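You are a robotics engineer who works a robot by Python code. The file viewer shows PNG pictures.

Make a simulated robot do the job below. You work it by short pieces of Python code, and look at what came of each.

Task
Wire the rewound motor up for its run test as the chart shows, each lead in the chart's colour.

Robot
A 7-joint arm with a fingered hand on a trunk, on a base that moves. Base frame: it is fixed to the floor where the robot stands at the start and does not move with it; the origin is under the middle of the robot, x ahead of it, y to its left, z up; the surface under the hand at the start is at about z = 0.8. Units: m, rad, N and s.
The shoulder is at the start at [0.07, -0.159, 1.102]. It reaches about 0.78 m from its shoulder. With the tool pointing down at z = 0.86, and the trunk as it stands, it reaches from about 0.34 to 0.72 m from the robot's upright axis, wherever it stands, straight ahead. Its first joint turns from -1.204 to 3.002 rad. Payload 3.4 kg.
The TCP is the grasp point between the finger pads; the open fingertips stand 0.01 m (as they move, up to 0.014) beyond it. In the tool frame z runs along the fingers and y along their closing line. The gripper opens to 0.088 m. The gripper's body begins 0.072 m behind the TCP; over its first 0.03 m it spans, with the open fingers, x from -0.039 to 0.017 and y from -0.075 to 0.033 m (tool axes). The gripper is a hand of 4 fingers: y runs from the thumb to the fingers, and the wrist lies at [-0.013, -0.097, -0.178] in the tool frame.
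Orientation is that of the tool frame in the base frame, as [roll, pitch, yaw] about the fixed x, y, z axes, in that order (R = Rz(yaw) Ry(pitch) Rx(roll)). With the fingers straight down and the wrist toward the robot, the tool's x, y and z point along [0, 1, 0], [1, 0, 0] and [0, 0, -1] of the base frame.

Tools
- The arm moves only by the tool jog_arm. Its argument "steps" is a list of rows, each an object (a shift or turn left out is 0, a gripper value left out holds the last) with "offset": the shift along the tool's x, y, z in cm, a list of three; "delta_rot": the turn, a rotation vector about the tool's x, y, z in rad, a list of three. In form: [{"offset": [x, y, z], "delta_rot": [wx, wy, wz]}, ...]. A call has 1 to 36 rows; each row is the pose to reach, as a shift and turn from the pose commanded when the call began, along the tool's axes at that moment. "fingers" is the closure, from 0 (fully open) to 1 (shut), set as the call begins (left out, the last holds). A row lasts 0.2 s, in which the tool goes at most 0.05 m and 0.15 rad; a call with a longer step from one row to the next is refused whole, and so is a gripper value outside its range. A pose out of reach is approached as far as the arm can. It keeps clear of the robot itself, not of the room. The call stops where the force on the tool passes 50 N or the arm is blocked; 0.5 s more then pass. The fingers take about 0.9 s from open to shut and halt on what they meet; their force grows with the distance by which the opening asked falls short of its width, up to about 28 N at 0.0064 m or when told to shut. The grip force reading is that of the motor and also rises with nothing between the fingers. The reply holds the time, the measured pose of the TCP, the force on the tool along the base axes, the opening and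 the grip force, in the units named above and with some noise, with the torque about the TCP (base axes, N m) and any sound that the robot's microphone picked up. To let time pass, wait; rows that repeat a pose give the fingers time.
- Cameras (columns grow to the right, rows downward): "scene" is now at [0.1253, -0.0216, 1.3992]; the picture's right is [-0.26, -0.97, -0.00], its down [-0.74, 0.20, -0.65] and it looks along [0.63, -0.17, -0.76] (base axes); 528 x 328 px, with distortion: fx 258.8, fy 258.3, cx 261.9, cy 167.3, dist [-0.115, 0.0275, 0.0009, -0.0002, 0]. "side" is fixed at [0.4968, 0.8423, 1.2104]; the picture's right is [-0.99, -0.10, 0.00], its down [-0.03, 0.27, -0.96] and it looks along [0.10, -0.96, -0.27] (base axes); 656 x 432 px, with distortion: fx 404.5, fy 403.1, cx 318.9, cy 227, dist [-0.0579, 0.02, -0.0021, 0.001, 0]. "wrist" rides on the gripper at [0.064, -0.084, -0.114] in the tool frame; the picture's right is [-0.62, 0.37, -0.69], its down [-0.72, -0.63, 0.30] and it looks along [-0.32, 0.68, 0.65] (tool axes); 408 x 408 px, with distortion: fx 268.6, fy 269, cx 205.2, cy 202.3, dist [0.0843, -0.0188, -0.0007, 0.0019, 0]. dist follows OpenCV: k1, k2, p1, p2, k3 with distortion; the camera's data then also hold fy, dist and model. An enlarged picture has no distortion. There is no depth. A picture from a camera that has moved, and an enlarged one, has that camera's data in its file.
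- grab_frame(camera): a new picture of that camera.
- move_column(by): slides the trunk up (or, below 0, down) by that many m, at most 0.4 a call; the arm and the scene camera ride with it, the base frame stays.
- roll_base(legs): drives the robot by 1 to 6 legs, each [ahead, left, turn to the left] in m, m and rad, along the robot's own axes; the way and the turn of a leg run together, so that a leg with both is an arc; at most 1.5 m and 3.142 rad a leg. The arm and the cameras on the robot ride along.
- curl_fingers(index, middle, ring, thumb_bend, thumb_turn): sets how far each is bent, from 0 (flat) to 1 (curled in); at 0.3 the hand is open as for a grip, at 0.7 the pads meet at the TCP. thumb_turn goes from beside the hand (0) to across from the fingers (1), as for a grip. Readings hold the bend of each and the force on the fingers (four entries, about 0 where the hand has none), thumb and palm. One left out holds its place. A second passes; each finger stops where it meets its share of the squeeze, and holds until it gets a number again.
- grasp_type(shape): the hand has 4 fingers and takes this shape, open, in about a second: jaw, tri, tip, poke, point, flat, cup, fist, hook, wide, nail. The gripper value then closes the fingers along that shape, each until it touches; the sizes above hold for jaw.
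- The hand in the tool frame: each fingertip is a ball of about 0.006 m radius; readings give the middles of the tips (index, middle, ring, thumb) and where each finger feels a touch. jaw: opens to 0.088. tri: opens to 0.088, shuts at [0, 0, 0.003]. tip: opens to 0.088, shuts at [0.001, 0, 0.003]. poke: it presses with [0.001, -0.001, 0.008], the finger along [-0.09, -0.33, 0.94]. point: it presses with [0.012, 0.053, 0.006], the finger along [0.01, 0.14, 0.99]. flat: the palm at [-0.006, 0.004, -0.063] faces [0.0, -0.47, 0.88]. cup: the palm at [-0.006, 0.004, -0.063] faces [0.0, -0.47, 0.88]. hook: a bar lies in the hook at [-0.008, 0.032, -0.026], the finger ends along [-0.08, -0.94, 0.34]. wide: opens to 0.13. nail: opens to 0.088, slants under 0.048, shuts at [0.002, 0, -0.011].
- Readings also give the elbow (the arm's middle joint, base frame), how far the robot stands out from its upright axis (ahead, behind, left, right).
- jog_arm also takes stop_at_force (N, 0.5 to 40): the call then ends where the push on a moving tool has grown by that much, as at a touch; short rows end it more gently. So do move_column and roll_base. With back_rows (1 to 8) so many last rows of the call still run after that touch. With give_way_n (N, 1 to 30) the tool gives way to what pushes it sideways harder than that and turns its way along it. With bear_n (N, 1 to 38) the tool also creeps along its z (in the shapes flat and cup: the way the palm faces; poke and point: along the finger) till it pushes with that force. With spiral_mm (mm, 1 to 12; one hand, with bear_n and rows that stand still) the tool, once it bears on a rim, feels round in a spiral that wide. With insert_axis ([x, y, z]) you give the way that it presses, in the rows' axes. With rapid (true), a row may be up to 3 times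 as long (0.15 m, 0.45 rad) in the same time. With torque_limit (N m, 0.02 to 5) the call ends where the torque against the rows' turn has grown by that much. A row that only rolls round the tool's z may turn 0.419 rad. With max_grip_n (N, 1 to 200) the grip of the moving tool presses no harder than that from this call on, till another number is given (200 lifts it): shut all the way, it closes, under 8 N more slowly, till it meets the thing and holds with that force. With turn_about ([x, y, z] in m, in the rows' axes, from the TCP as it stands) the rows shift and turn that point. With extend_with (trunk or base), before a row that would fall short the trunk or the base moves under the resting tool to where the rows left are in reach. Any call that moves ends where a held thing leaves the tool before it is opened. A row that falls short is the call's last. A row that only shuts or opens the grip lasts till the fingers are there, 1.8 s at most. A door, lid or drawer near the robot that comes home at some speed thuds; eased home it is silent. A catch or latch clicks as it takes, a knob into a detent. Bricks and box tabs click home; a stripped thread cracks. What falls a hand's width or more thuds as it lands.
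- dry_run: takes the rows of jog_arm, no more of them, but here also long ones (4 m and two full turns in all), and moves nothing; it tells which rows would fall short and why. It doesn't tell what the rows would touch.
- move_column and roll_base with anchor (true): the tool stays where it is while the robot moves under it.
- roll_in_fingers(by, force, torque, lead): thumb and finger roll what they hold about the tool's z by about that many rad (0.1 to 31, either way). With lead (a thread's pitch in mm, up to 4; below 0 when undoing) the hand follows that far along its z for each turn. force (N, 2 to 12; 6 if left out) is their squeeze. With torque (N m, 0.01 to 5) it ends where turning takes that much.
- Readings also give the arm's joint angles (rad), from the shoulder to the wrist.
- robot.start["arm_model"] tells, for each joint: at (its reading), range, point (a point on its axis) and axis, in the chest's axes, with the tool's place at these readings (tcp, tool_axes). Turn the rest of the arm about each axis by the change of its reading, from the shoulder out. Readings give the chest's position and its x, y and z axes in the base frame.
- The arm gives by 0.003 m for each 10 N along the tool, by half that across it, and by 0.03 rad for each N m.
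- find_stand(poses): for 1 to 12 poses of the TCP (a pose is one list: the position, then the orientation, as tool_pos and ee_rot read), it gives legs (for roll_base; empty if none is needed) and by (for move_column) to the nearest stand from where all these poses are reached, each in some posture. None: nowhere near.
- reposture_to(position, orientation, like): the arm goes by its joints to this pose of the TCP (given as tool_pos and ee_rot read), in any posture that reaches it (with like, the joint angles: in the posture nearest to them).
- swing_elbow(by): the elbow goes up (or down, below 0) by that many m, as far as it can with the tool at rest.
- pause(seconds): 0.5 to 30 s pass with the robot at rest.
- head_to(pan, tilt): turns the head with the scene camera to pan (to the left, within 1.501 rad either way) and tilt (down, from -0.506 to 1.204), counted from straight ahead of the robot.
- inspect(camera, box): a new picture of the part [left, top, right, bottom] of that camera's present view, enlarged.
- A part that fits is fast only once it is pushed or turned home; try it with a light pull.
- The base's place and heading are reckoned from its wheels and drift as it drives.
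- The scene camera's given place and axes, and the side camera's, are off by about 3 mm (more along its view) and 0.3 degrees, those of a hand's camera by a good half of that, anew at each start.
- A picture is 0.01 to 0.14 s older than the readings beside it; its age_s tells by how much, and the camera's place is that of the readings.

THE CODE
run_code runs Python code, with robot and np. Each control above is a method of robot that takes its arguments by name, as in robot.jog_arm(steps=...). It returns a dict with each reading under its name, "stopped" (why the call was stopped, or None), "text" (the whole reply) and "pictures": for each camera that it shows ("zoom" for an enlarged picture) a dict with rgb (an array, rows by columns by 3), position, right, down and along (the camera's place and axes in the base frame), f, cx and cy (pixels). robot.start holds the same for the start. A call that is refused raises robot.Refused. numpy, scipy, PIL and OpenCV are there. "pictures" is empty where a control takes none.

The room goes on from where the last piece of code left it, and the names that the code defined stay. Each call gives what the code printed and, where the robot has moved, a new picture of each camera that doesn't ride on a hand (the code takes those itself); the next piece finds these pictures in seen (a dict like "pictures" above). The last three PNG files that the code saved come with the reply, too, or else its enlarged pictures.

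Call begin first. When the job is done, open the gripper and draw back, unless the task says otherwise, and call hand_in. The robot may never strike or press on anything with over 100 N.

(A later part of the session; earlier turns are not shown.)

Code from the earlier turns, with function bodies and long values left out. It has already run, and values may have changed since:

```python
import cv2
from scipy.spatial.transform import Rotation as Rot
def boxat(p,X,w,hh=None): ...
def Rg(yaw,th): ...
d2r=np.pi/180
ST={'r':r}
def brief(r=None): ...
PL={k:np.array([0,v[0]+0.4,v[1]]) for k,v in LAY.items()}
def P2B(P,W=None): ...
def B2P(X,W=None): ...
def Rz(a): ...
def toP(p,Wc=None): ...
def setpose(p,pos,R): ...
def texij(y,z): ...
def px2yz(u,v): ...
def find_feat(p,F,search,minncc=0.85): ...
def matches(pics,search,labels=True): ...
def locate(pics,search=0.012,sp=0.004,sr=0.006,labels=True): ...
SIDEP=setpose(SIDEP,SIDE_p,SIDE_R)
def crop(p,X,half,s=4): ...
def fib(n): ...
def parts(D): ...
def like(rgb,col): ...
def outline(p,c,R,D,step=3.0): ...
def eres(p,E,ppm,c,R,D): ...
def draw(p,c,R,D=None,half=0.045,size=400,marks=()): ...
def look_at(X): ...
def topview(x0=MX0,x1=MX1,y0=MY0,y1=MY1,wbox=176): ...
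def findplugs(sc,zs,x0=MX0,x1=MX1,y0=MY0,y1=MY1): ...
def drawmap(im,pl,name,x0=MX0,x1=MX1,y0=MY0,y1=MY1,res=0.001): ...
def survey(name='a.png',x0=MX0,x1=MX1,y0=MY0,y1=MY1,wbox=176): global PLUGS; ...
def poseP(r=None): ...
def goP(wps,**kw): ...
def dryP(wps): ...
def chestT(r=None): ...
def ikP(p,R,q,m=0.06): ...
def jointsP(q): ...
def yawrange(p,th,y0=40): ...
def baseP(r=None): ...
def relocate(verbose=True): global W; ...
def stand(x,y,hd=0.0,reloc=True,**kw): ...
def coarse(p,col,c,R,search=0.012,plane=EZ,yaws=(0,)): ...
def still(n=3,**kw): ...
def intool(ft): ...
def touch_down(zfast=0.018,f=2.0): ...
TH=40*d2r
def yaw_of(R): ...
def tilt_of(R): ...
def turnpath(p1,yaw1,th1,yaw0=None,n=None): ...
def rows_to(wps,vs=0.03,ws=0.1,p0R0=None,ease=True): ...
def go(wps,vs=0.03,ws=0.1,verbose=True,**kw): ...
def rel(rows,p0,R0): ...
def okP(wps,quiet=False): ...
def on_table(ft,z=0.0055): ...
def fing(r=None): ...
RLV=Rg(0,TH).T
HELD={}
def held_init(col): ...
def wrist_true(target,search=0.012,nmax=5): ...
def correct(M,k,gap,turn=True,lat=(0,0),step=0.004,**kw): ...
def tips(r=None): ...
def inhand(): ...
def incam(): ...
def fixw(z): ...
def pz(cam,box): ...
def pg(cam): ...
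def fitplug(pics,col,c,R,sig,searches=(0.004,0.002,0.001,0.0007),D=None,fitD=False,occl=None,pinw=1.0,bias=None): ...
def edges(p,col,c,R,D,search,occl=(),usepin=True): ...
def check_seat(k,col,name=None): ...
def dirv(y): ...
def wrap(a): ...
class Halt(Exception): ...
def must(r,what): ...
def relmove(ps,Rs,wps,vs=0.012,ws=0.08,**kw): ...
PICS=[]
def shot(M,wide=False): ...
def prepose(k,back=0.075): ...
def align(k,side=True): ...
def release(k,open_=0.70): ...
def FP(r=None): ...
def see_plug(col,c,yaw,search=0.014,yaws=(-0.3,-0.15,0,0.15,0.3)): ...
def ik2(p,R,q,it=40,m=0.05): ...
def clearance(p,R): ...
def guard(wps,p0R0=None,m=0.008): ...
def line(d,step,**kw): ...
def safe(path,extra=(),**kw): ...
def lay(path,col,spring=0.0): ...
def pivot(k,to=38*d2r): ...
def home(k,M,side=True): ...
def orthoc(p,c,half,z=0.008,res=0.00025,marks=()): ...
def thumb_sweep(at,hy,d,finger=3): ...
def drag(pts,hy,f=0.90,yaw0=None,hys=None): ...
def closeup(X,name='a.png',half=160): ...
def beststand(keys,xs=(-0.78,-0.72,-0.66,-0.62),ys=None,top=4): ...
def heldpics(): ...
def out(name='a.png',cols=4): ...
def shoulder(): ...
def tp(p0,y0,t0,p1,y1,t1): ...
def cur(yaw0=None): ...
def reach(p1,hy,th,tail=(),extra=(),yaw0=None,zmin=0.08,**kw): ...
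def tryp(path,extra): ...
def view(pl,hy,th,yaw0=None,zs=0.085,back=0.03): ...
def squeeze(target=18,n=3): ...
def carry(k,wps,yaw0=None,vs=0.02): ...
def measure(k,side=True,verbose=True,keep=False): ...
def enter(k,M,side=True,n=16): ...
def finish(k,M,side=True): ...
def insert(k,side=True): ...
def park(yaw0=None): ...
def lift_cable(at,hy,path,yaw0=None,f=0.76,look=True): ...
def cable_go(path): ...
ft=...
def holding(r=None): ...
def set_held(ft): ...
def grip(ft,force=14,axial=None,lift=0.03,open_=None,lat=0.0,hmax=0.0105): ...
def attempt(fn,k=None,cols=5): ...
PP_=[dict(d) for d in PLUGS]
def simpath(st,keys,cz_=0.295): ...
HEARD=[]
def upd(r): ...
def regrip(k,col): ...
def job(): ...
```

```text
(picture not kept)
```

```python
def hover(c,hy,back=0.035,yaw0=None):
    c=np.r_[c[:2],0.006]; Rt=Rg(hy,0); pv=c+[0,0,0.045]-dirv(hy)*back
    reach(np.r_[pv[:2],0.10],hy,0,[(pv,Rt)],[(c+[0,0,0.006],Rt)],yaw0=yaw0,fingers=0.66); upd(robot.pause(seconds=0.5))
def job():
    global fy
    c=np.array([-0.369,-0.037,0.006]); hover(c,-40*d2r); brief()
    fy=see_plug('yellow',c,-41*d2r); a=dirv(fy['yaw']); rt=dirv(fy['yaw']-np.pi/2)
    X=fy['c']+0.0235*a+0.0095*rt; print(X)
    z=pz('wrist',boxat(pg('wrist'),fy['c']+0.01*a,220)); PICS.append(orthoc(z,fy['c']+0.01*a,0.055,marks=[(fy['c'],fy['R'],0),(X,0.0062),(X-0.043*rt,0.0062)]))
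attempt(job)
```

```text
t 1194.6 p [0.4052, -0.1672, 0.8505] rpy [-3.14, -0.003, -0.785] F [0.4, 0.1, -0.4] open 0.0266 q [2.398, 0.037, 0.052, 1.998, 2.487, 0.981, -0.312] elb [0.3245, -0.0947, 1.2849] chest [0.0588, 0.0969, 1.0997] stop None
seen: [-0.3711 -0.0378  0.0065] d [-2.1 -0.8  0.5] yaw -39.9 roll,pitch [0.1 0. ] [(68, 53)] [0.034] score 0.93
[-0.3592 -0.0602  0.0065]
at 1195 s; pictures: scene, side, a.png
```

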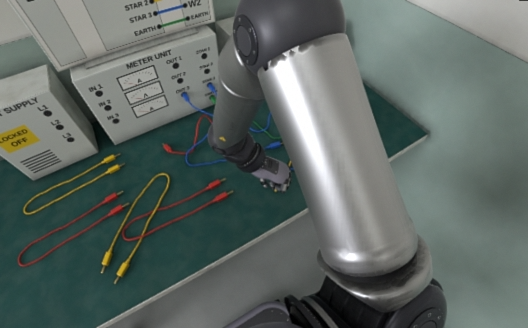

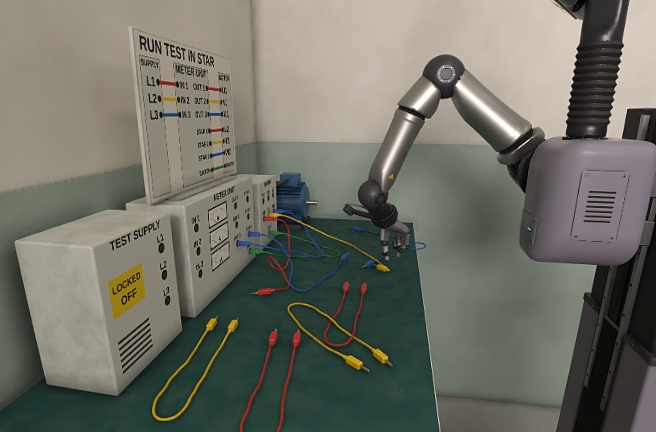

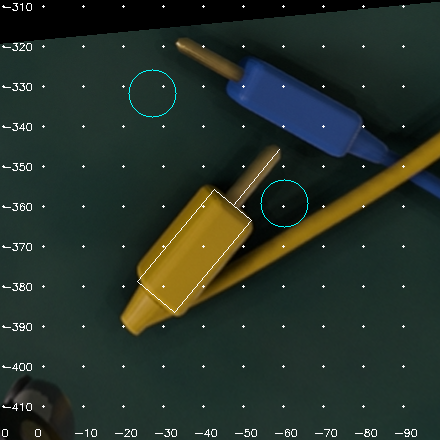

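```python
def job():
    global fy
    still(4,fingers=0.35)
    thumb_sweep([-0.358,-0.062],-40*d2r,[-0.028,-0.014],finger=0)
    hover(fy['c'],-30*d2r); fy=see_plug('yellow',fy['c'],-30*d2r,search=0.02,yaws=np.arange(-0.6,0.9,0.15)); a=dirv(fy['yaw']); rt=dirv(fy['yaw']-np.pi/2)
    z=pz('wrist',boxat(pg('wrist'),fy['c'],220)); X=fy['c']-0.005*a; PICS.append(orthoc(z,fy['c'],0.05,marks=[(fy['c'],fy['R'],0),(X+0.018*rt,0.0062),(X-0.018*rt,0.0062)]))
attempt(job)
```

```text
touch at z 0.014085539031812755 None
None
seen: [-0.3784 -0.0387  0.0071] d [-7.2 -0.9  1.1] yaw -15.4 roll,pitch [ 0.3 -0.5] [(66, 47)] [0.044] score 0.89
at 1211 s; pictures: scene, side, a.png
```

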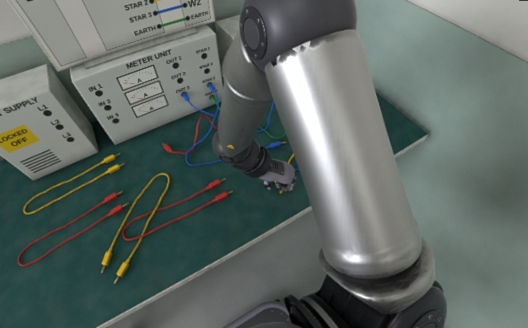

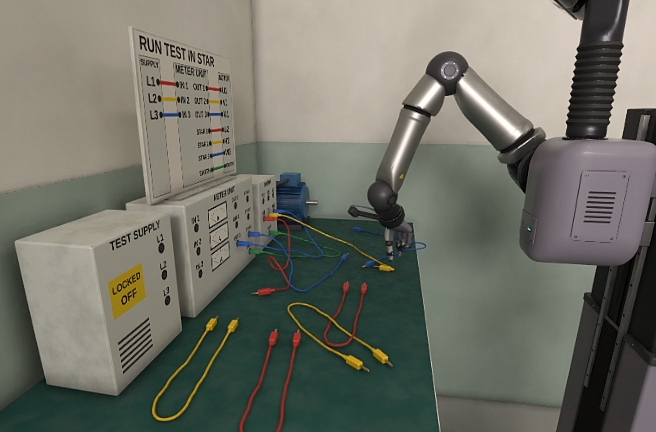

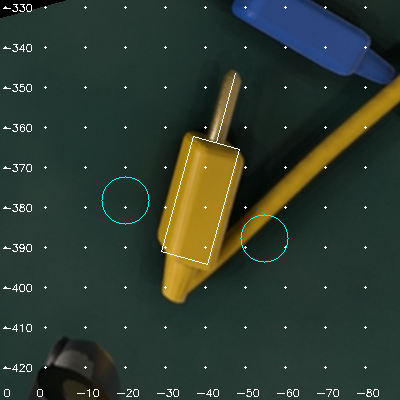

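```python
def grip(ft,force=14,axial=None,lift=0.03,open_=None,lat=0.0,hmax=0.0105,enter_at=None):
    if not ft['ok']: raise Halt('plug not seen well')
    th=ft['th']; Rt=Rg(ft['hy'],th); ps,Rs=poseP(); c=ft['c'].copy(); c[2]=0.5*(c[2]+0.006)
    if axial is None: axial=-0.0068 if th>0.3 else 0.0
    t=c+dirv(ft['yaw'])*(axial if enter_at is None else enter_at)+Rt[:,1]*(0.001-lat)
    kw={} if open_ is None else dict(fingers=open_)
    z1=max(ps[2]-0.004,c[2]+0.028); guard([(np.r_[t[:2],z1],Rt),(np.r_[t[:2],0.012],Rt)])
    must(relmove(ps,Rs,[(np.r_[t[:2],z1],Rt)],**kw),'over the plug')
    r=line([0,0,-(z1-(c[2]+0.014))],0.004,stop_at_force=3.5)
    if r['stopped']: raise Halt('touched early at %s, %s'%(poseP()[0],r.get('touch')))
    r=line([0,0,-0.014],0.0007,stop_at_force=2.0); hgt=poseP()[0][2]-c[2]
    if hgt>hmax: raise Halt('touched high %.4f %s'%(hgt,r.get('touch')))
    if enter_at is not None:
        line([0,0,0.001],0.001); line(dirv(ft['yaw'])*(axial-enter_at),0.0015,stop_at_force=4); line([0,0,-0.005],0.0007,stop_at_force=2.0)
    r=still(3,fingers=0.76)
    for i in range(4):
        if FP()[2]>1.8: break
        r=line([0,0,-0.001],0.001,hold=3)
    if FP()[2]>5: r=line([0,0,0.0007],0.001,hold=3)
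    tc=r.get('touch') or [None]*4
    print('down: %.1f mm over the plug axis, Fz %.1f'%((poseP()[0][2]-c[2])*1e3,FP()[2]),'touch',[int(t is not None) for t in tc])
    r=still(6,fingers=1.0,max_grip_n=8)
    line([0,0,0.005],0.002); squeeze(force)
    if lift>0.006: r=line([0,0,lift-0.005],0.005,hold=2,stop_at_force=6)
    must(ST['r'],'lift')
    if not holding(): fing(); raise Halt('bad grip')
    set_held(ft)
def job():
    global y3b
    ft=dict(fy,hy=fy['yaw'],th=0.0)
    grip(ft,force=9,axial=0.002,enter_at=0.013,open_=0.74,lat=0.004,lift=0.015); heldpics()
    y3b=lay([([-0.385,-0.01,0.03],Rg(20*d2r,0)),([-0.378,0.02,0.028],Rg(55*d2r,0))],'yellow',spring=-0.2)
    hover(y3b['c'],45*d2r); y3b=see_plug('yellow',y3b['c'],y3b['yaw'],search=0.02,yaws=np.arange(-0.9,0.91,0.15))
    PICS.append(orthoc(pz('wrist',boxat(pg('wrist'),y3b['c'],220)),y3b['c'],0.045))
attempt(job)
```

```text
down: 5.0 mm over the plug axis, Fz 4.2 touch [1, 0, 0, 1]
 squeeze 11.3 (limit 10)
touch at [-0.3768  0.0211  0.013 ] True
elbow up [0.3257, -0.1035, 1.2801] [2.372, 0.056, 0.028, 1.662, 2.185, 0.911, -0.977]
elbow up [0.3252, -0.1007, 1.281] [2.368, 0.049, 0.028, 1.66, 2.189, 0.915, -0.963]
elbow up [0.3286, -0.0959, 1.2785] [2.367, 0.051, 0.028, 1.66, 2.187, 0.911, -0.962]
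HALT no way found
at 1248 s; pictures: scene, side, a.png
```

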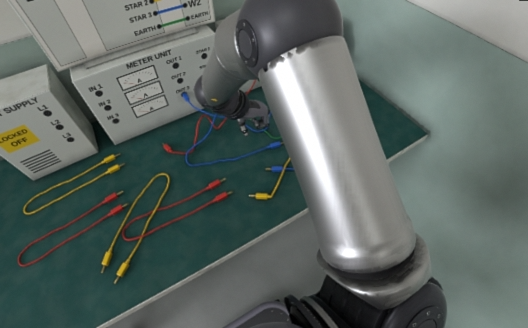

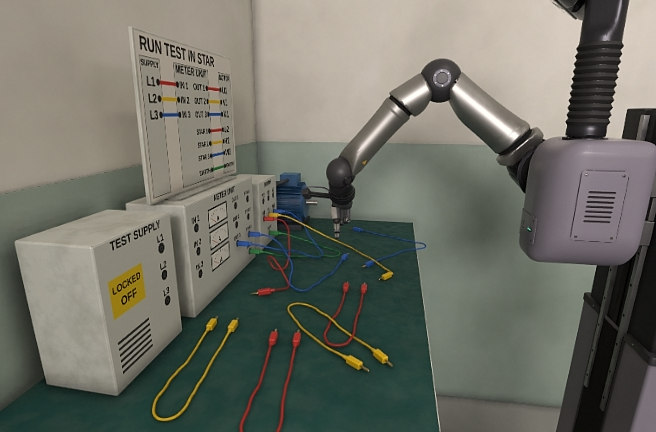

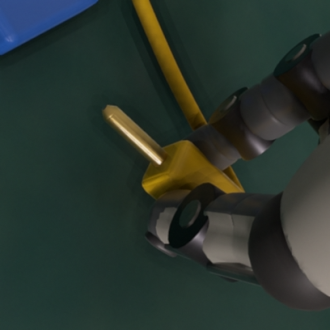

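```python
def normal():
    for i in range(4):
        q=ST['r']['joint angles']
        if q[2]>0.5 or ST['r']['elbow'][2]<1.12: break
        upd(robot.swing_elbow(by=-0.04))
    print('posture',ST['r']['joint angles'],ST['r']['elbow'])
def near(col,xy,r=0.06):
    c=[d for d in PLUGS if d['col']==col and np.linalg.norm(d['c'][:2]-xy)<r]
    if not c: raise Halt('plug not found')
    return min(c,key=lambda d:np.linalg.norm(d['c'][:2]-xy))
def job():
    stand(-0.92,0.10); normal(); park(); normal()
    look_at([-0.35,0.0,0]); survey('b.png',x0=-0.48,x1=-0.2,y0=-0.15,y1=0.2,wbox=130)
    pl=near('yellow',[-0.377,0.02]); ft=view(pl,pl['yaw'],TH); brief()
    grip(ft); heldpics()
attempt(job)
```

```text
relocate: n 49 med 0.05 dW [ 0.3  2.9 -0.2  1.9]
base [-0.917   0.0936 -0.0037]
posture [2.128, 0.649, 0.7, 1.658, 1.506, 1.503, -0.785] [0.1424, -0.3496, 1.2038]
posture [2.608, 1.92, 0.831, 2.014, 0.71, 1.566, -1.457] [-0.0961, -0.4433, 1.0241]
0 red [-0.2886  0.1047] -87.4 (26, 16)
1 red [-0.3316  0.1054] -90.1 (29, 17)
2 yellow [-0.3832  0.0168] 55.2 (31, 16)
3 blue [-0.2588 -0.1051] -101.6 (23, 15)
4 blue [-0.3333 -0.0631] 59.1 (26, 13)
seen: [-0.3812  0.0167  0.0056] d [ 2.  -0.1 -0.4] yaw 55.9 roll,pitch [-0.2 -0.1] [(70, 43)] [0.035] score 0.99
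t 1264.1 p [0.3969, -0.1648, 0.8443] rpy [-3.139, -0.697, 0.875] F [-0.3, 0.5, 0.1] open 0.0318 q [1.951, 0.876, 0.665, 2.155, 0.25, 0.869, -0.286] elb [0.1168, -0.3962, 1.1501] chest [-0.1072, -0.0128, 1.0989] stop None
down: 5.1 mm over the plug axis, Fz 3.2 touch [1, 0, 0, 1]
 squeeze 12.4 (limit 200)
at 1281 s; pictures: scene, side, b.png, a.png
```

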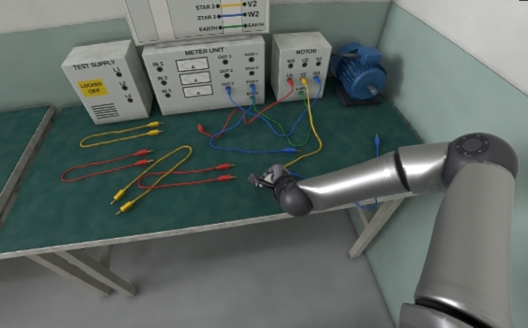

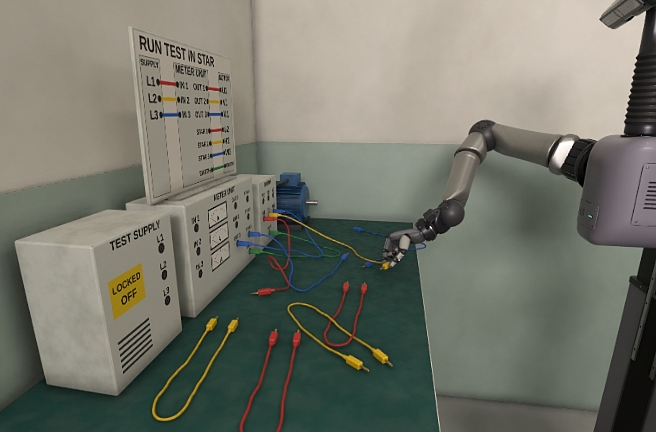

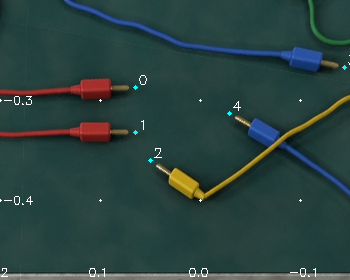

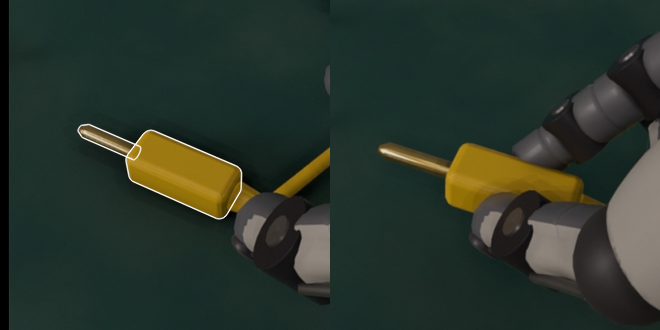

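```python
def job():
    safe(turnpath([-0.37,0.0,0.16],30*d2r,TH)+[([-0.385,-0.04,0.24],Rg(0,TH))],vs=0.015); print(holding())
    stand(-0.68,0.19); print(poseP()[0],holding())
    carry('O2',[[-0.12,0.06,0.19]])
    insert('O2')
    out('b.png',5); park(); look_at([-0.2,0.0,0]); survey('c.png',y0=-0.45,y1=0.30)
attempt(job,'O2')
```

```text
True
relocate: n 12 med 0.03 dW [-2.   0.3  0.5  2.5]
base [-0.6821  0.1903 -0.0032]
[-0.1478  0.0574  0.2368] True
carried: q [2.023, 0.387, 0.88, 1.656, 1.14, 1.485, -0.049] open 0.0043 ff 12.2 F [-0.5 -0.5  0.2]
 tip [-38.    1.1   2.8] yaw 5.6 pit -0.1 | loc 16 0.03 | fit [(33, 54), (28, 26)] | hand [ 2.3  0.5 -5.1] [1 0 6] F [ 0.1 -0.1 -0.2]
 tip [-10.8  -2.9  -1. ] yaw -2.9 pit -0.6 | loc 19 0.03 | fit [(31, 55), (24, 23)] | hand [ 2.6 -0.3 -5.1] [2 1 3] F [0.3 0.2 0. ]
 tip [-5.9  2.7 -0.2] yaw 3.9 pit -0.2 | loc 20 0.03 | fit [(30, 56), (27, 25)] | hand [ 2.2 -0.4 -5.6] [3 1 7] F [-0.1 -0.4 -0.2]
 tip [-0.5  1.1  0.9] yaw 4.2 pit 0.1 | loc 19 0.03 | fit [(31, 47), (27, 22)] | hand [ 2.2 -0.3 -5.6] [3 1 7] F [-0.5 -0.1 -0.2]
 tip [-2.4 -0.3 -0.2] yaw 4.1 pit -0.2 | loc 19 0.04 | fit [(30, 54), (25, 25)] | hand [ 2.2 -0.3 -5.5] [4 1 7] F [-0.   0.6  0. ]
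 tip [1.7 0.4 0.4] yaw 4.2 pit -0.3 | loc 19 0.03 | fit [(31, 40), (26, 19)] | hand [ 2.2 -0.4 -5.8] [4 1 7] F [ 0.1  0.1 -0.2]
 squeeze 19.8 (limit 18)
 tip [ 5.6  0.2 -0. ] yaw 3.9 pit -1.1 | loc 18 0.03 | fit [(29, 30), (25, 13)] | hand [ 1.5 -0.2 -5.4] [4 2 7] F [-3.7 -0.4 -0.3]
  [heard snap at 1315.7]
 tip [17.8  0.4 -0.1] yaw 1.8 pit -1.0 | loc 13 0.02 | fit [(30, 0), (25, 0)] | hand [ 0.5 -0.1 -5.4] [4 2 5] F [-10.3   1.2  -0.8]
 heard ['snap']
O2 seat: gap 0.1 mm dz 0.2 [(50, 0)]
DONE O2
0 red [-0.1047  0.1722] 14.5 (17, 9)
1 red [-0.2882  0.1057] -87.8 (22, 16)
2 red [-0.3312  0.1064] -90.0 (27, 16)
3 blue [-0.2587 -0.1044] -101.4 (20, 14)
4 blue [-0.2656 -0.4012] -24.5 (16, 9)
5 blue [-0.3329 -0.0623] 59.0 (22, 13)
at 1331 s; pictures: scene, side, b.png, c.png, a.png
```

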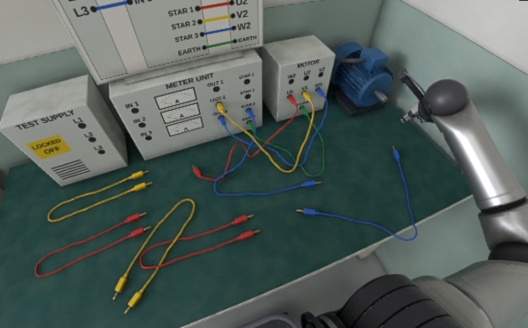

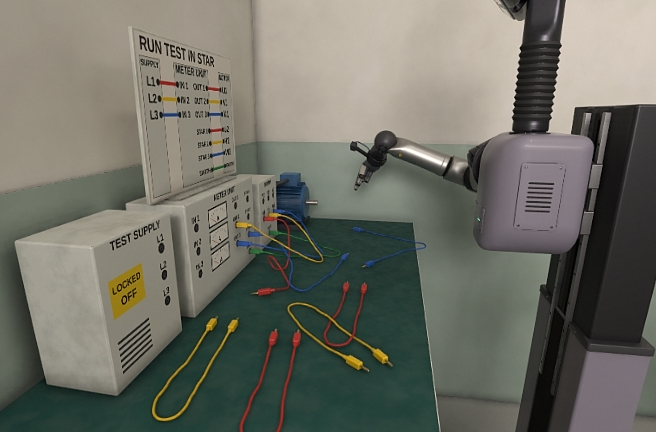

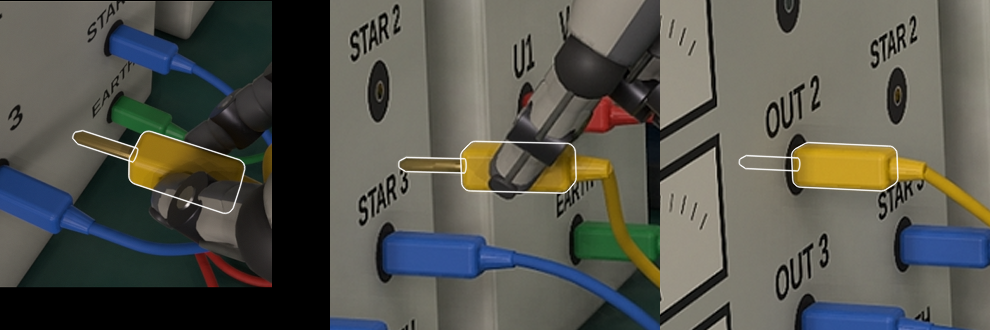

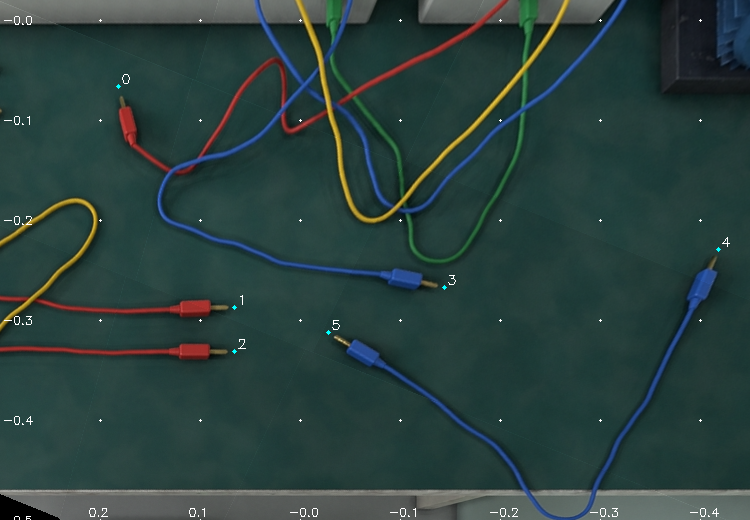

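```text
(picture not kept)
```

```python
def job():
    stand(-0.66,0.14)
    pl=near('blue',[-0.259,-0.104]); ft=view(pl,pl['yaw'],TH)
    grip(ft,axial=-0.0075); line([0,0,0.09],0.01)
    carry('W2',[[-0.17,-0.15,0.18]])
    insert('W2')
attempt(job,'W2')
```

```text
relocate: n 37 med 0.03 dW [ 0.6  0.3 -0.3 -0.2]
base [-0.6604  0.1442  0.002 ]
seen: [-0.2602 -0.1007  0.0061] d [-1.5  3.6  0.1] yaw -101.8 roll,pitch [ 0.4 -0.2] [(65, 42)] [0.043] score 0.82
down: 6.1 mm over the plug axis, Fz 4.6 touch [1, 0, 0, 1]
 squeeze 0.1 (limit 200)
open 0.0211 ff [0.1, 0.1, 0.0, 0.1, 0.0, 0.0] tips [-0.0003, 0.0161, 0.0024] [0.0007, -0.0177, 0.0037] touch None F [0.36, 0.45, -0.14]
HALT bad grip
at 1363 s; pictures: scene, side, a.png
```

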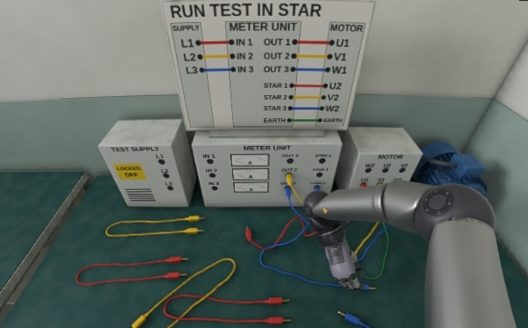

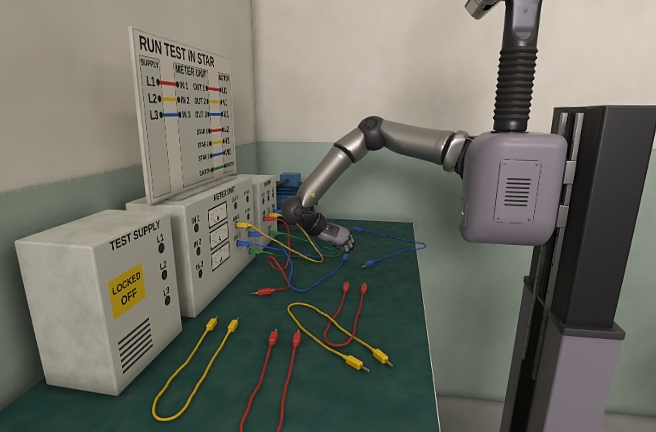

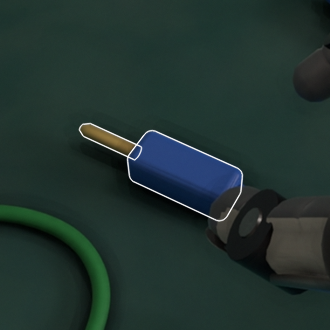

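```python
def tipgap(r=None):
    r=r or ST['r']; return r['fingertips'][0][1]-r['fingertips'][3][1]
def grip(ft,force=14,axial=None,lift=0.03,open_=None,lat=0.0,hmax=0.0105,enter_at=None):
    if not ft['ok']: raise Halt('plug not seen well')
    th=ft['th']; Rt=Rg(ft['hy'],th); ps,Rs=poseP(); c=ft['c'].copy(); c[2]=0.5*(c[2]+0.006)
    if axial is None: axial=-0.0072 if th>0.3 else 0.0
    t=c+dirv(ft['yaw'])*(axial if enter_at is None else enter_at)+Rt[:,1]*(0.001-lat)
    kw={} if open_ is None else dict(fingers=open_)
    z1=max(ps[2]-0.004,c[2]+0.028); guard([(np.r_[t[:2],z1],Rt),(np.r_[t[:2],0.012],Rt)])
    must(relmove(ps,Rs,[(np.r_[t[:2],z1],Rt)],**kw),'over the plug')
    r=line([0,0,-(z1-(c[2]+0.014))],0.004,stop_at_force=3.5)
    if r['stopped']: raise Halt('touched early at %s, %s'%(poseP()[0],r.get('touch')))
    r=line([0,0,-0.014],0.0007,stop_at_force=2.0); hgt=poseP()[0][2]-c[2]
    if hgt>hmax: raise Halt('touched high %.4f %s'%(hgt,r.get('touch')))
    if enter_at is not None:
        line([0,0,0.001],0.001); line(dirv(ft['yaw'])*(axial-enter_at),0.0015,stop_at_force=4); line([0,0,-0.005],0.0007,stop_at_force=2.0)
    r=still(3,fingers=0.76)
    for i in range(4):
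        if FP()[2]>1.5: break
        r=line([0,0,-0.0008],0.001,hold=3)
    if FP()[2]>4: r=line([0,0,0.0007],0.001,hold=3)
    tc=r.get('touch') or [None]*4
    print('down: %.1f mm over the plug axis, Fz %.1f'%((poseP()[0][2]-c[2])*1e3,FP()[2]),'touch',[int(t is not None) for t in tc])
    for i in range(3):
        r=still(6,fingers=1.0,max_grip_n=8)
        if tipgap()<0.0245: break
        print(' fingers stuck at',tipgap()); still(3,fingers=0.72); line([0,0,0.0008],0.001,hold=2)
    line([0,0,0.005],0.002); squeeze(force)
    if lift>0.006: r=line([0,0,lift-0.005],0.005,hold=2,stop_at_force=6)
    must(ST['r'],'lift')
    if not holding(): fing(); raise Halt('bad grip')
    set_held(ft)
def job():
    still(3,fingers=0.66)
    pl=near('blue',[-0.259,-0.104]); ft=view(pl,pl['yaw'],TH,zs=0.055)
    grip(ft); line([0,0,0.09],0.01)
    carry('W2',[[-0.17,-0.15,0.18]])
    insert('W2')
attempt(job,'W2')
```

```text
seen: [-0.2625 -0.1002  0.0059] d [-3.8  4.2 -0.1] yaw -97.5 roll,pitch [ 0.6 -0.1] [(66, 41)] [0.045] score 0.83
down: 8.3 mm over the plug axis, Fz 1.9 touch [0, 0, 0, 1]
 squeeze 12.8 (limit 200)
carried: q [2.424, 0.592, 0.295, 1.861, 1.094, 1.051, -0.065] open 0.0056 ff 12.3 F [ 1.   0.6 -0.1]
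 tip [-37.6  -6.2   6.3] yaw -2.4 pit 6.4 | loc 11 0.11 | fit [(37, 23), (21, 21)] | hand [ 6.6 -0.7 -4.3] [ 2 -6 -2] F [ 0.1 -0.1 -0.3]
HALT poor first measure
at 1395 s; pictures: scene, side, a.png
```

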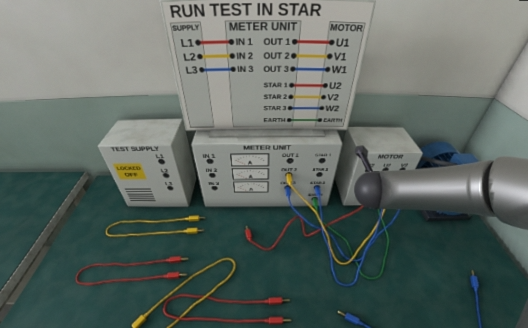

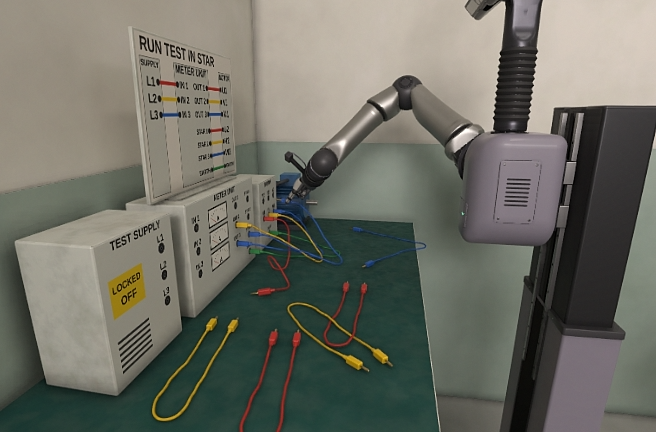

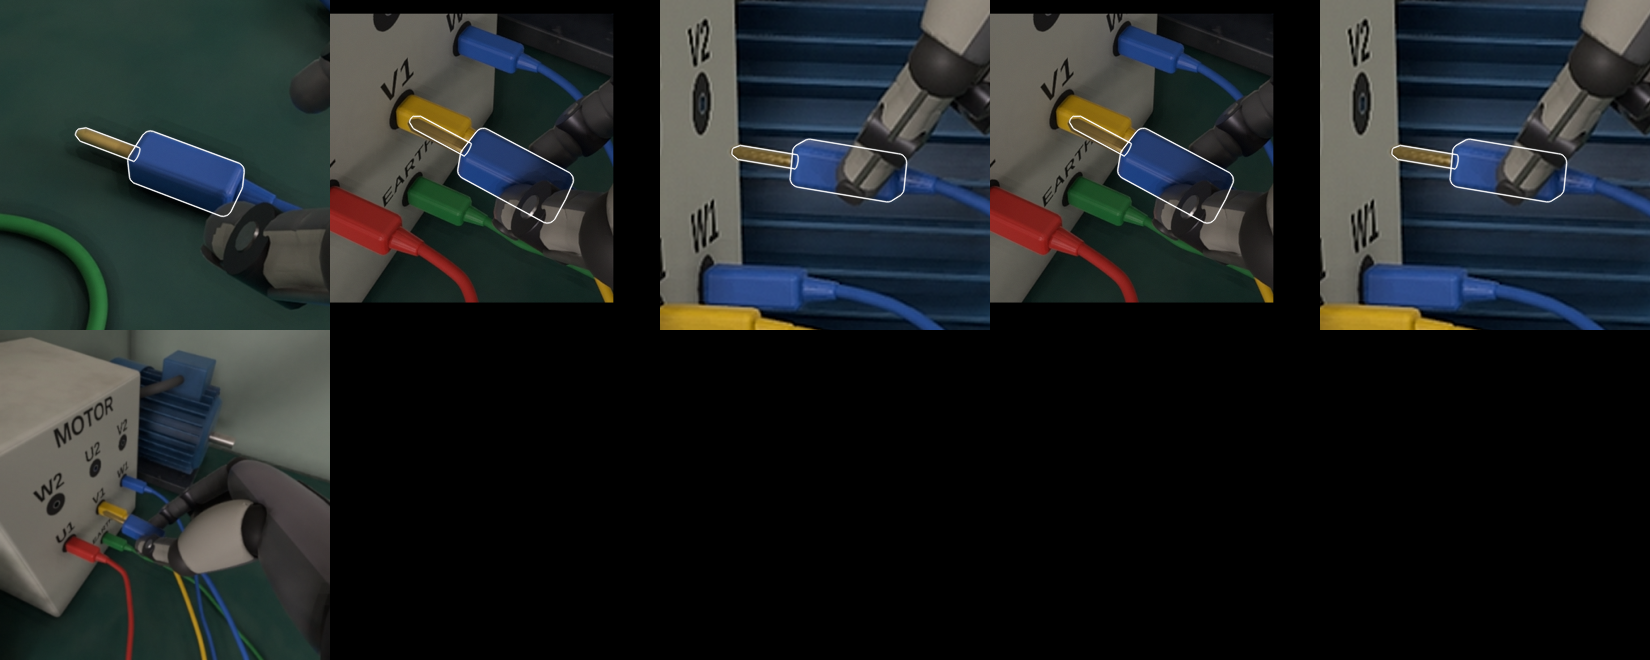

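```python
def align(k,side=True,M=None):
    M=M or measure(k,side,keep=True)
    if M['nloc']<3 or M['L']['rms']>0.25 or M['ft']['n'][0][0]<24 or M['ft']['n'][0][1]<12 or M['ang']>0.35: raise Halt('poor first measure')
    must(correct(M,k,0.013,stop_at_force=3),'to 13 mm'); M=measure(k,side)
    if M['nloc']<3 or M['L']['rms']>0.25 or M['ft']['n'][0][1]<20: raise Halt('poor second measure')
    must(correct(M,k,0.005,turn=M['ang']>4*d2r,step=0.002,stop_at_force=3),'to 5 mm'); M=measure(k,side)
    return M
def job():
    finish('W2',align('W2',M=ST['M']))
    park(); look_at([-0.2,0.1,0]); survey('c.png',y0=-0.45,y1=0.65)
attempt(job,'W2')
```

```text
tip [-10.7   1.5   2.1] yaw 2.1 pit 1.4 | loc 10 0.03 | fit [(39, 57), (23, 21)] | hand [ 6.8 -0.9 -4.1] [ 1 -7  0] F [-0.1  0.1 -0.3]
 tip [-5.3 -0.3  0.6] yaw 1.0 pit 1.5 | loc 10 0.10 | fit [(39, 57), (22, 21)] | hand [ 7.1 -1.  -4. ] [ 2 -8 -1] F [-0.4  0.2 -0.5]
 tip [-1.8  0.4  0.5] yaw 1.0 pit 1.4 | loc 10 0.09 | fit [(36, 57), (23, 21)] | hand [ 7.1 -1.1 -4. ] [ 2 -7 -1] F [ 0.   0.1 -0.1]
 tip [ 2.2 -0.2  0. ] yaw 1.3 pit 1.5 | loc 10 0.09 | fit [(39, 39), (22, 15)] | hand [ 7.1 -1.  -4. ] [ 2 -7 -1] F [ 0.2 -0.1 -0.5]
 pivoted by 4
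 squeeze 19.4 (limit 18)
 tip [ 6.1 -0.  -0. ] yaw 1.3 pit 2.5 | loc 10 0.07 | fit [(37, 26), (23, 9)] | hand [ 6.3 -1.2 -4.5] [ 2 -5 -1] F [-3.8 -0.   0. ]
  [heard snap at 1413.5]
 tip [17.3  0.2  0.3] yaw 1.3 pit 0.9 | loc 9 0.02 | fit [(37, 0), (22, 0)] | hand [ 5.7 -0.6 -4.5] [ 2 -3 -1] F [-8.   0.9 -0.2]
 tip [17.8 -0.  -0.1] yaw 0.7 pit -0.2 | loc 9 0.08 | fit [(36, 0), (22, 0)] | hand [ 5.4 -0.4 -4.4] [ 2 -2 -1] F [-10.1   1.1  -0.5]
 heard ['snap', None]
W2 seat: gap 0.2 mm dz 0.0 [(40, 0)]
DONE W2
0 red [-0.1052  0.1719] 13.9 (17, 7)
1 red [-0.1838  0.3598] -83.0 (24, 15)
2 red [-0.2277  0.3547] -83.2 (24, 16)
3 red [-0.2885  0.1051] -87.6 (24, 15)
4 red [-0.3315  0.106 ] -90.0 (22, 14)
5 yellow [-0.0492  0.3353] -85.2 (16, 14)
6 yellow [-0.0929  0.332 ] -85.4 (17, 15)
7 yellow [-0.3399  0.4081] 142.6 (19, 15)
8 yellow [-0.3824  0.3814] 128.5 (21, 15)
9 blue [-0.2656 -0.4023] -23.9 (16, 8)
10 blue [-0.3332 -0.063 ] 59.4 (25, 14)
at 1429 s; pictures: scene, side, c.png, a.png
```

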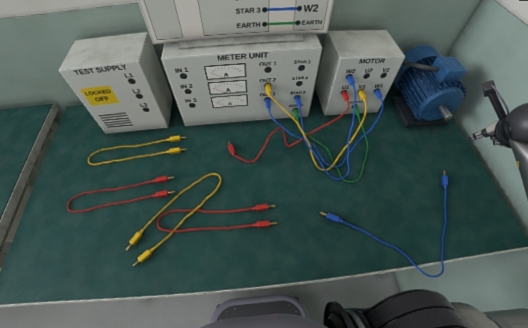

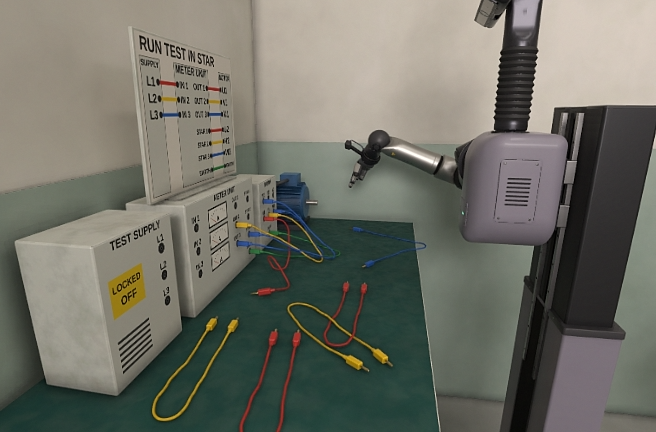

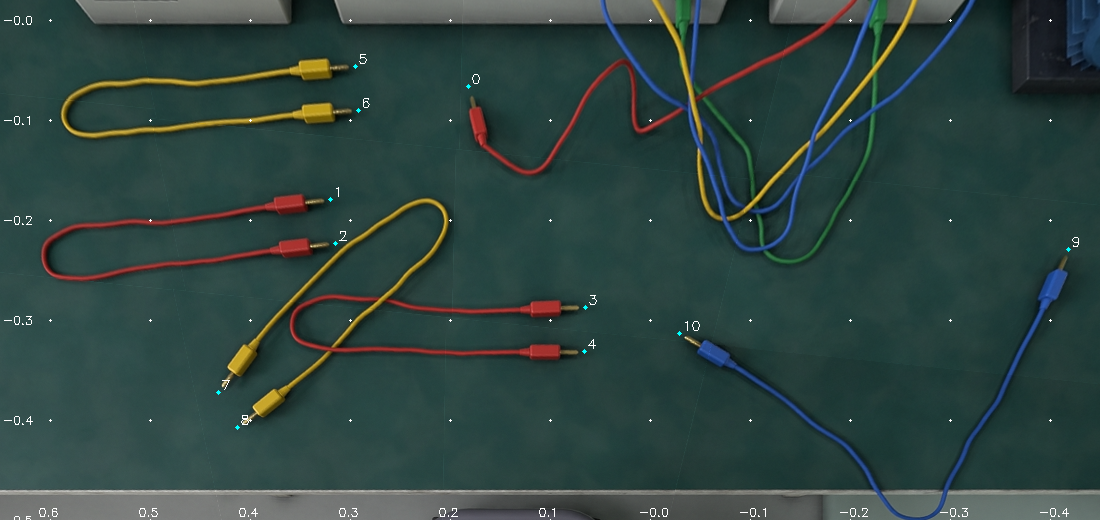

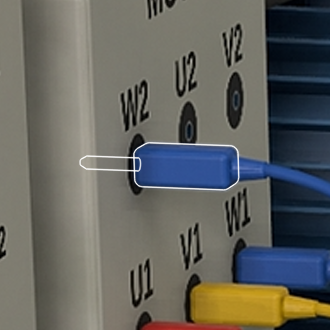

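```python
def turn_plug(pl,hy,path,yaw0=None,spring=0.0,**kw):
    ft=view(pl,hy,0,yaw0=yaw0)
    if not okP([(ft['c']+[0,0,0.006],Rg(ft['hy'],0))]+path): raise Halt('turn not in reach')
    guard([(ft['c']+[0,0,0.03],Rg(ft['hy'],0))]+path+[(np.r_[path[-1][0][:2],0.012],path[-1][1])])
    grip(ft,force=9,**kw); return lay(path,pl['col'],spring)
def job():
    global ft
    stand(-0.64,0.42)
    pl=near('yellow',[-0.093,0.332],0.02); hy=pl['yaw']+np.pi
    y6=turn_plug(pl,hy,[([-0.11,0.30,0.04],Rg(hy+0.7,0)),([-0.112,0.255,0.035],Rg(185*d2r,0))],spring=-0.2)
    line([-0.04,0,0.04],0.012)
    safe(turnpath([-0.19,0.25,0.11],10*d2r,TH,yaw0=np.pi))
    ft=view(y6,y6['yaw'],TH); brief()
    grip(ft); heldpics()
attempt(job)
```

```text
relocate: n 41 med 0.03 dW [0.  2.5 0.1 2.9]
base [-0.6451  0.4203 -0.0049]
seen: [-0.0939  0.3366  0.0065] d [-1.   4.6  0.5] yaw -86.0 roll,pitch [-0.9 -0.6] [(71, 44)] [0.032] score 0.98
down: 6.3 mm over the plug axis, Fz 2.3 touch [1, 0, 0, 0]
 squeeze 8.8 (limit 10)
touch at [-0.1126  0.2554  0.0118] True
seen: [-0.1128  0.2496  0.0053] d [-0.8 -4.7 -0.7] yaw -31.3 roll,pitch [0.9 0.5] [(69, 29)] [0.03] score 1.0
seen: [-0.1129  0.2519  0.0066] d [-0.1  2.3  0.6] yaw -31.2 roll,pitch [-0.2 -0.1] [(66, 43)] [0.034] score 0.93
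t 1481.9 p [0.6876, 0.0889, 0.8443] rpy [3.14, -0.702, -0.629] F [0.2, 0.1, -0.2] open 0.0329 q [1.766, 0.298, 0.873, 1.651, 1.344, 1.763, 0.548] elb [0.5178, 0.0357, 1.1429] chest [0.1973, 0.2826, 1.1085] stop None
down: 6.1 mm over the plug axis, Fz 1.6 touch [0, 0, 0, 1]
 squeeze 11.8 (limit 200)
at 1498 s; pictures: scene, side, a.png
```

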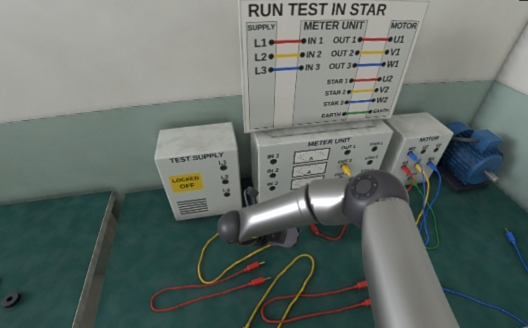

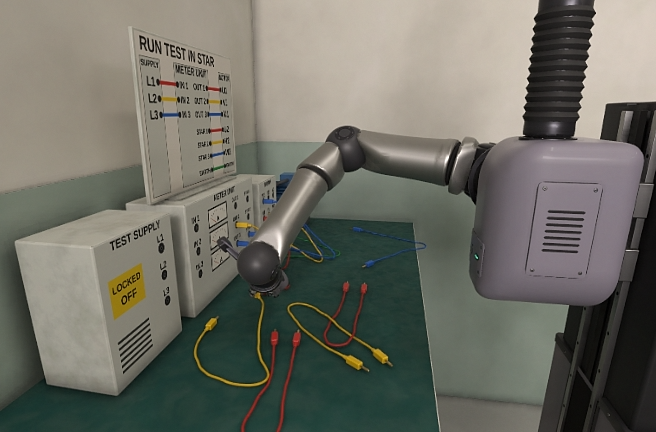

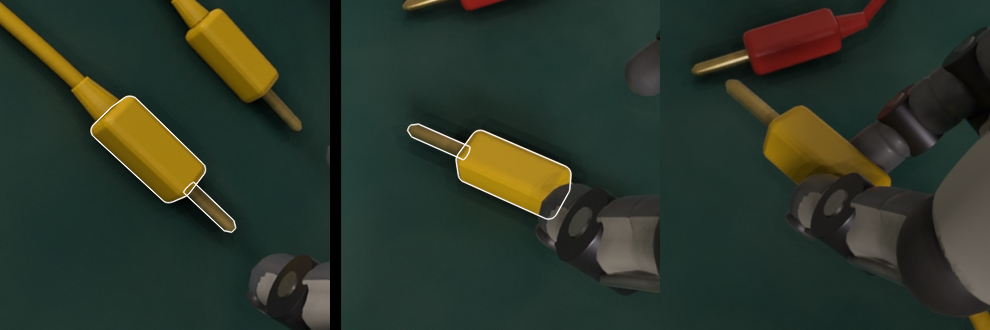

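```python
def inhand2(show=True):
    w=pg('wrist'); p,R=poseP(); c=p+R@HELD['c']; Rp=R@HELD['R']; col=HELD['col']
    z=pz('wrist',boxat(w,c+Rp[:,0]*0.012,140)); vr=c-z['position']; vr/=np.linalg.norm(vr)
    _,c,Rp=coarse(z,col,c,Rp,0.008,plane=vr,yaws=np.arange(-0.6,0.61,0.1))
    ft=fitplug([z],col,c,Rp,[.003]*3+[.15,.2,.2],searches=(0.003,0.002,0.001,0.0007),pinw=1.5,bias=0.0001)
    e=Rot.from_matrix(RLV.T@R.T@ft['R']).as_euler('xyz')/d2r
    print('in hand',np.round(RLV.T@R.T@(ft['c']-p)*1e3,1),'roll,pitch,yaw',np.round(e),ft['n'],tips())
    if show: PICS.append(draw(z,ft['c'],ft['R'],size=330)); PICS.append(cv2.resize(crop(pz('side',boxat(SIDEP,p,110)),p,110,2)['rgb'],(330,330)))
    return e,ft
def job():
    fing(); inhand2()
attempt(job)
```

```text
open 0.0076 ff [11.7, 0.1, 0.0, 0.0, 11.7, 0.0] tips [0.0008, 0.0084, 0.0023] [0.0051, -0.0108, 0.0022] touch [[0.002, 0.0049, 0.0028], None, None, [0.0035, -0.0064, 0.0025]] F [-0.1, -0.19, -0.46]
in hand [ 8.5 -2.1 -2.6] roll,pitch,yaw [  9.  -3. -18.] [(51, 46)] [ 2.1 -8.4 -1.2  5.3 10.8  1.6]
at 1498 s; pictures: a.png
```

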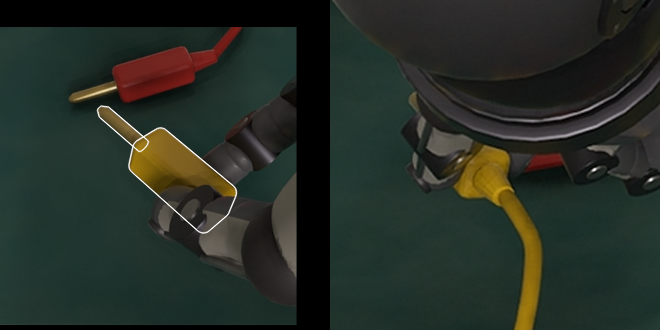

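```python
def setdown():
    touch_down(0.02); still(5,fingers=0.66); line([0,0,0.03],0.006); p,R=poseP()
    return dict(col=HELD['col'],c=np.r_[(p+0.006*dirv(yaw_of(R)))[:2],0.006],yaw=yaw_of(R),rough=True)
def pick(pl,hy=None,yaw0=None,zs=0.085,**kw):
    hy=pl['yaw'] if hy is None else hy
    for i in range(3):
        ft=view(pl,hy,TH,yaw0=yaw0,zs=zs); grip(ft,**kw); e,f2=inhand2(show=False); t=tips()
        if abs(e[2])<11 and abs(e[1])<12 and abs(t[0]-t[3])<2.6: return ft
        print(' poor grip, again'); pl=setdown(); hy=yaw0=ft['hy']; pl['yaw']=wrap(hy); zs=0.05; PICS.pop()
    raise Halt('no good grip')
def job():
    pl=setdown(); pick(pl,zs=0.05); heldpics()
attempt(job)
```

```text
touch at [-0.1207  0.2526  0.0115] True
seen: [-0.1158  0.246   0.0062] d [ 0.2 -3.   0.2] yaw -42.0 roll,pitch [ 0.3 -0.2] [(70, 33)] [0.038] score 1.01
seen: [-0.1167  0.246   0.0063] d [-0.9 -0.1  0.3] yaw -42.0 roll,pitch [-0.  0.] [(69, 43)] [0.028] score 1.01
down: 4.7 mm over the plug axis, Fz 3.4 touch [1, 0, 0, 1]
 squeeze 12.8 (limit 200)
in hand [ 5.5 -0.7 -4.8] roll,pitch,yaw [ 2.  0. -1.] [(48, 52)] [ 3.7 -8.1 -2.5  2.1  9.8 -1.2]
at 1524 s; pictures: scene, side, a.png
```

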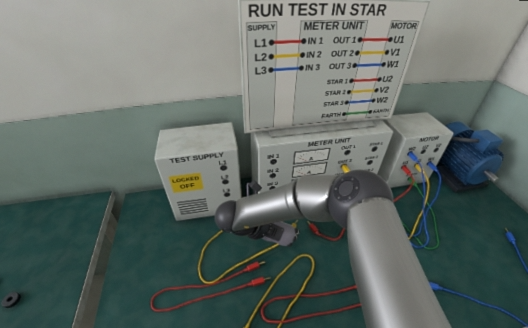

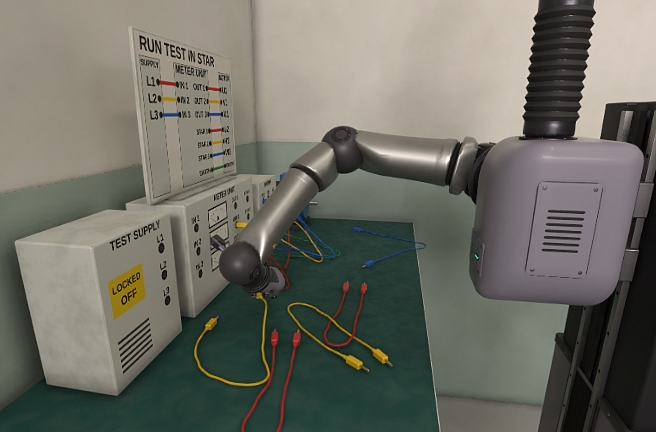

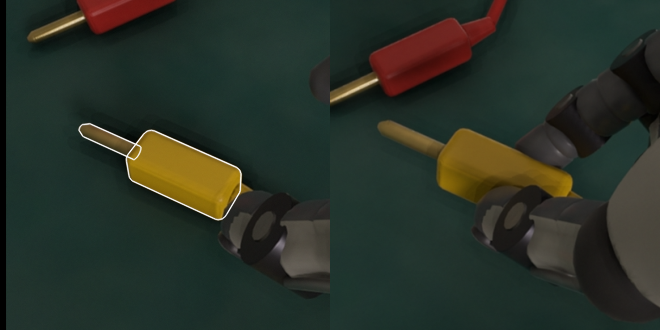

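```python
def job():
    safe(turnpath([-0.14,0.25,0.12],-25*d2r,TH)+[([-0.15,0.24,0.20],Rg(0,TH))],vs=0.015)
    stand(-0.67,0.16); print(poseP()[0],holding())
    carry('S2',[[-0.12,-0.025,0.17]])
    insert('S2')
    out('b.png',5); park(); look_at([-0.2,0.15,0]); survey('c.png',y0=-0.3,y1=0.65)
attempt(job,'S2')
```

```text
relocate: n 32 med 0.03 dW [ 2.1  4.3 -0.1  2.3]
base [-0.6586  0.1508 -0.0022]
[-0.1701 -0.0199  0.2026] True
carried: q [2.135, 0.501, 0.714, 1.819, 1.108, 1.389, 0.005] open 0.0047 ff 12.7 F [ 0.5 -0.6  0. ]
 tip [-36.4 -10.    2.6] yaw -0.0 pit 1.9 | loc 11 0.11 | fit [(36, 55), (20, 18)] | hand [ 5.7 -0.4 -4.9] [ 0 -2  0] F [-0.   0.   0.2]
 tip [-13.2  -1.5  -0. ] yaw -0.3 pit 0.4 | loc 11 0.04 | fit [(36, 55), (26, 22)] | hand [ 5.8 -0.5 -5.1] [ 1 -2  0] F [-0.1 -0.1 -0.3]
 tip [-2.8  0.1  0.1] yaw -0.5 pit 0.1 | loc 11 0.04 | fit [(36, 55), (26, 22)] | hand [ 5.7 -0.4 -5. ] [ 1 -2 -1] F [ 0.1  0.6 -0.1]
 tip [1.4 0.3 0.2] yaw -1.5 pit 0.3 | loc 11 0.04 | fit [(37, 42), (26, 15)] | hand [ 5.9 -0.8 -4.9] [ 1 -2 -1] F [ 0.1  0.1 -0.3]
 squeeze 19.2 (limit 18)
 tip [ 6.2 -0.  -0. ] yaw -0.5 pit -1.2 | loc 12 0.04 | fit [(36, 25), (25, 11)] | hand [ 4.9 -1.3 -5. ] [ 2 -1  0] F [-3.3 -0.3  0.3]
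  [heard snap at 1554.0]
 tip [16.6  0.2 -0.3] yaw 0.8 pit -1.4 | loc 8 0.04 | fit [(35, 0), (21, 0)] | hand [ 4.1 -1.5 -5.3] [ 2 -1  1] F [-7.8 -0.1 -0. ]
 tip [17.8  0.4 -0.1] yaw 0.9 pit -0.5 | loc 7 0.04 | fit [(34, 0), (22, 0)] | hand [ 4.  -1.6 -5.7] [ 2 -2  1] F [-10.6  -1.8  -1.5]
 heard ['snap', None]
S2 seat: gap -0.3 mm dz -0.1 [(46, 0)]
DONE S2
0 red [-0.1051  0.1716] 14.0 (18, 6)
1 red [-0.1866  0.3599] -74.6 (19, 16)
2 red [-0.2274  0.3548] -83.3 (21, 14)
3 red [-0.2883  0.1051] -87.7 (21, 15)
4 red [-0.3315  0.1056] -89.2 (23, 15)
5 yellow [-0.0494  0.3188] 42.7 (18, 9)
6 yellow [-0.3397  0.4081] 142.6 (17, 16)
7 yellow [-0.3826  0.3817] 128.7 (24, 16)
8 blue [-0.3331 -0.0632] 59.2 (27, 16)
at 1570 s; pictures: scene, side, b.png, c.png, a.png
```

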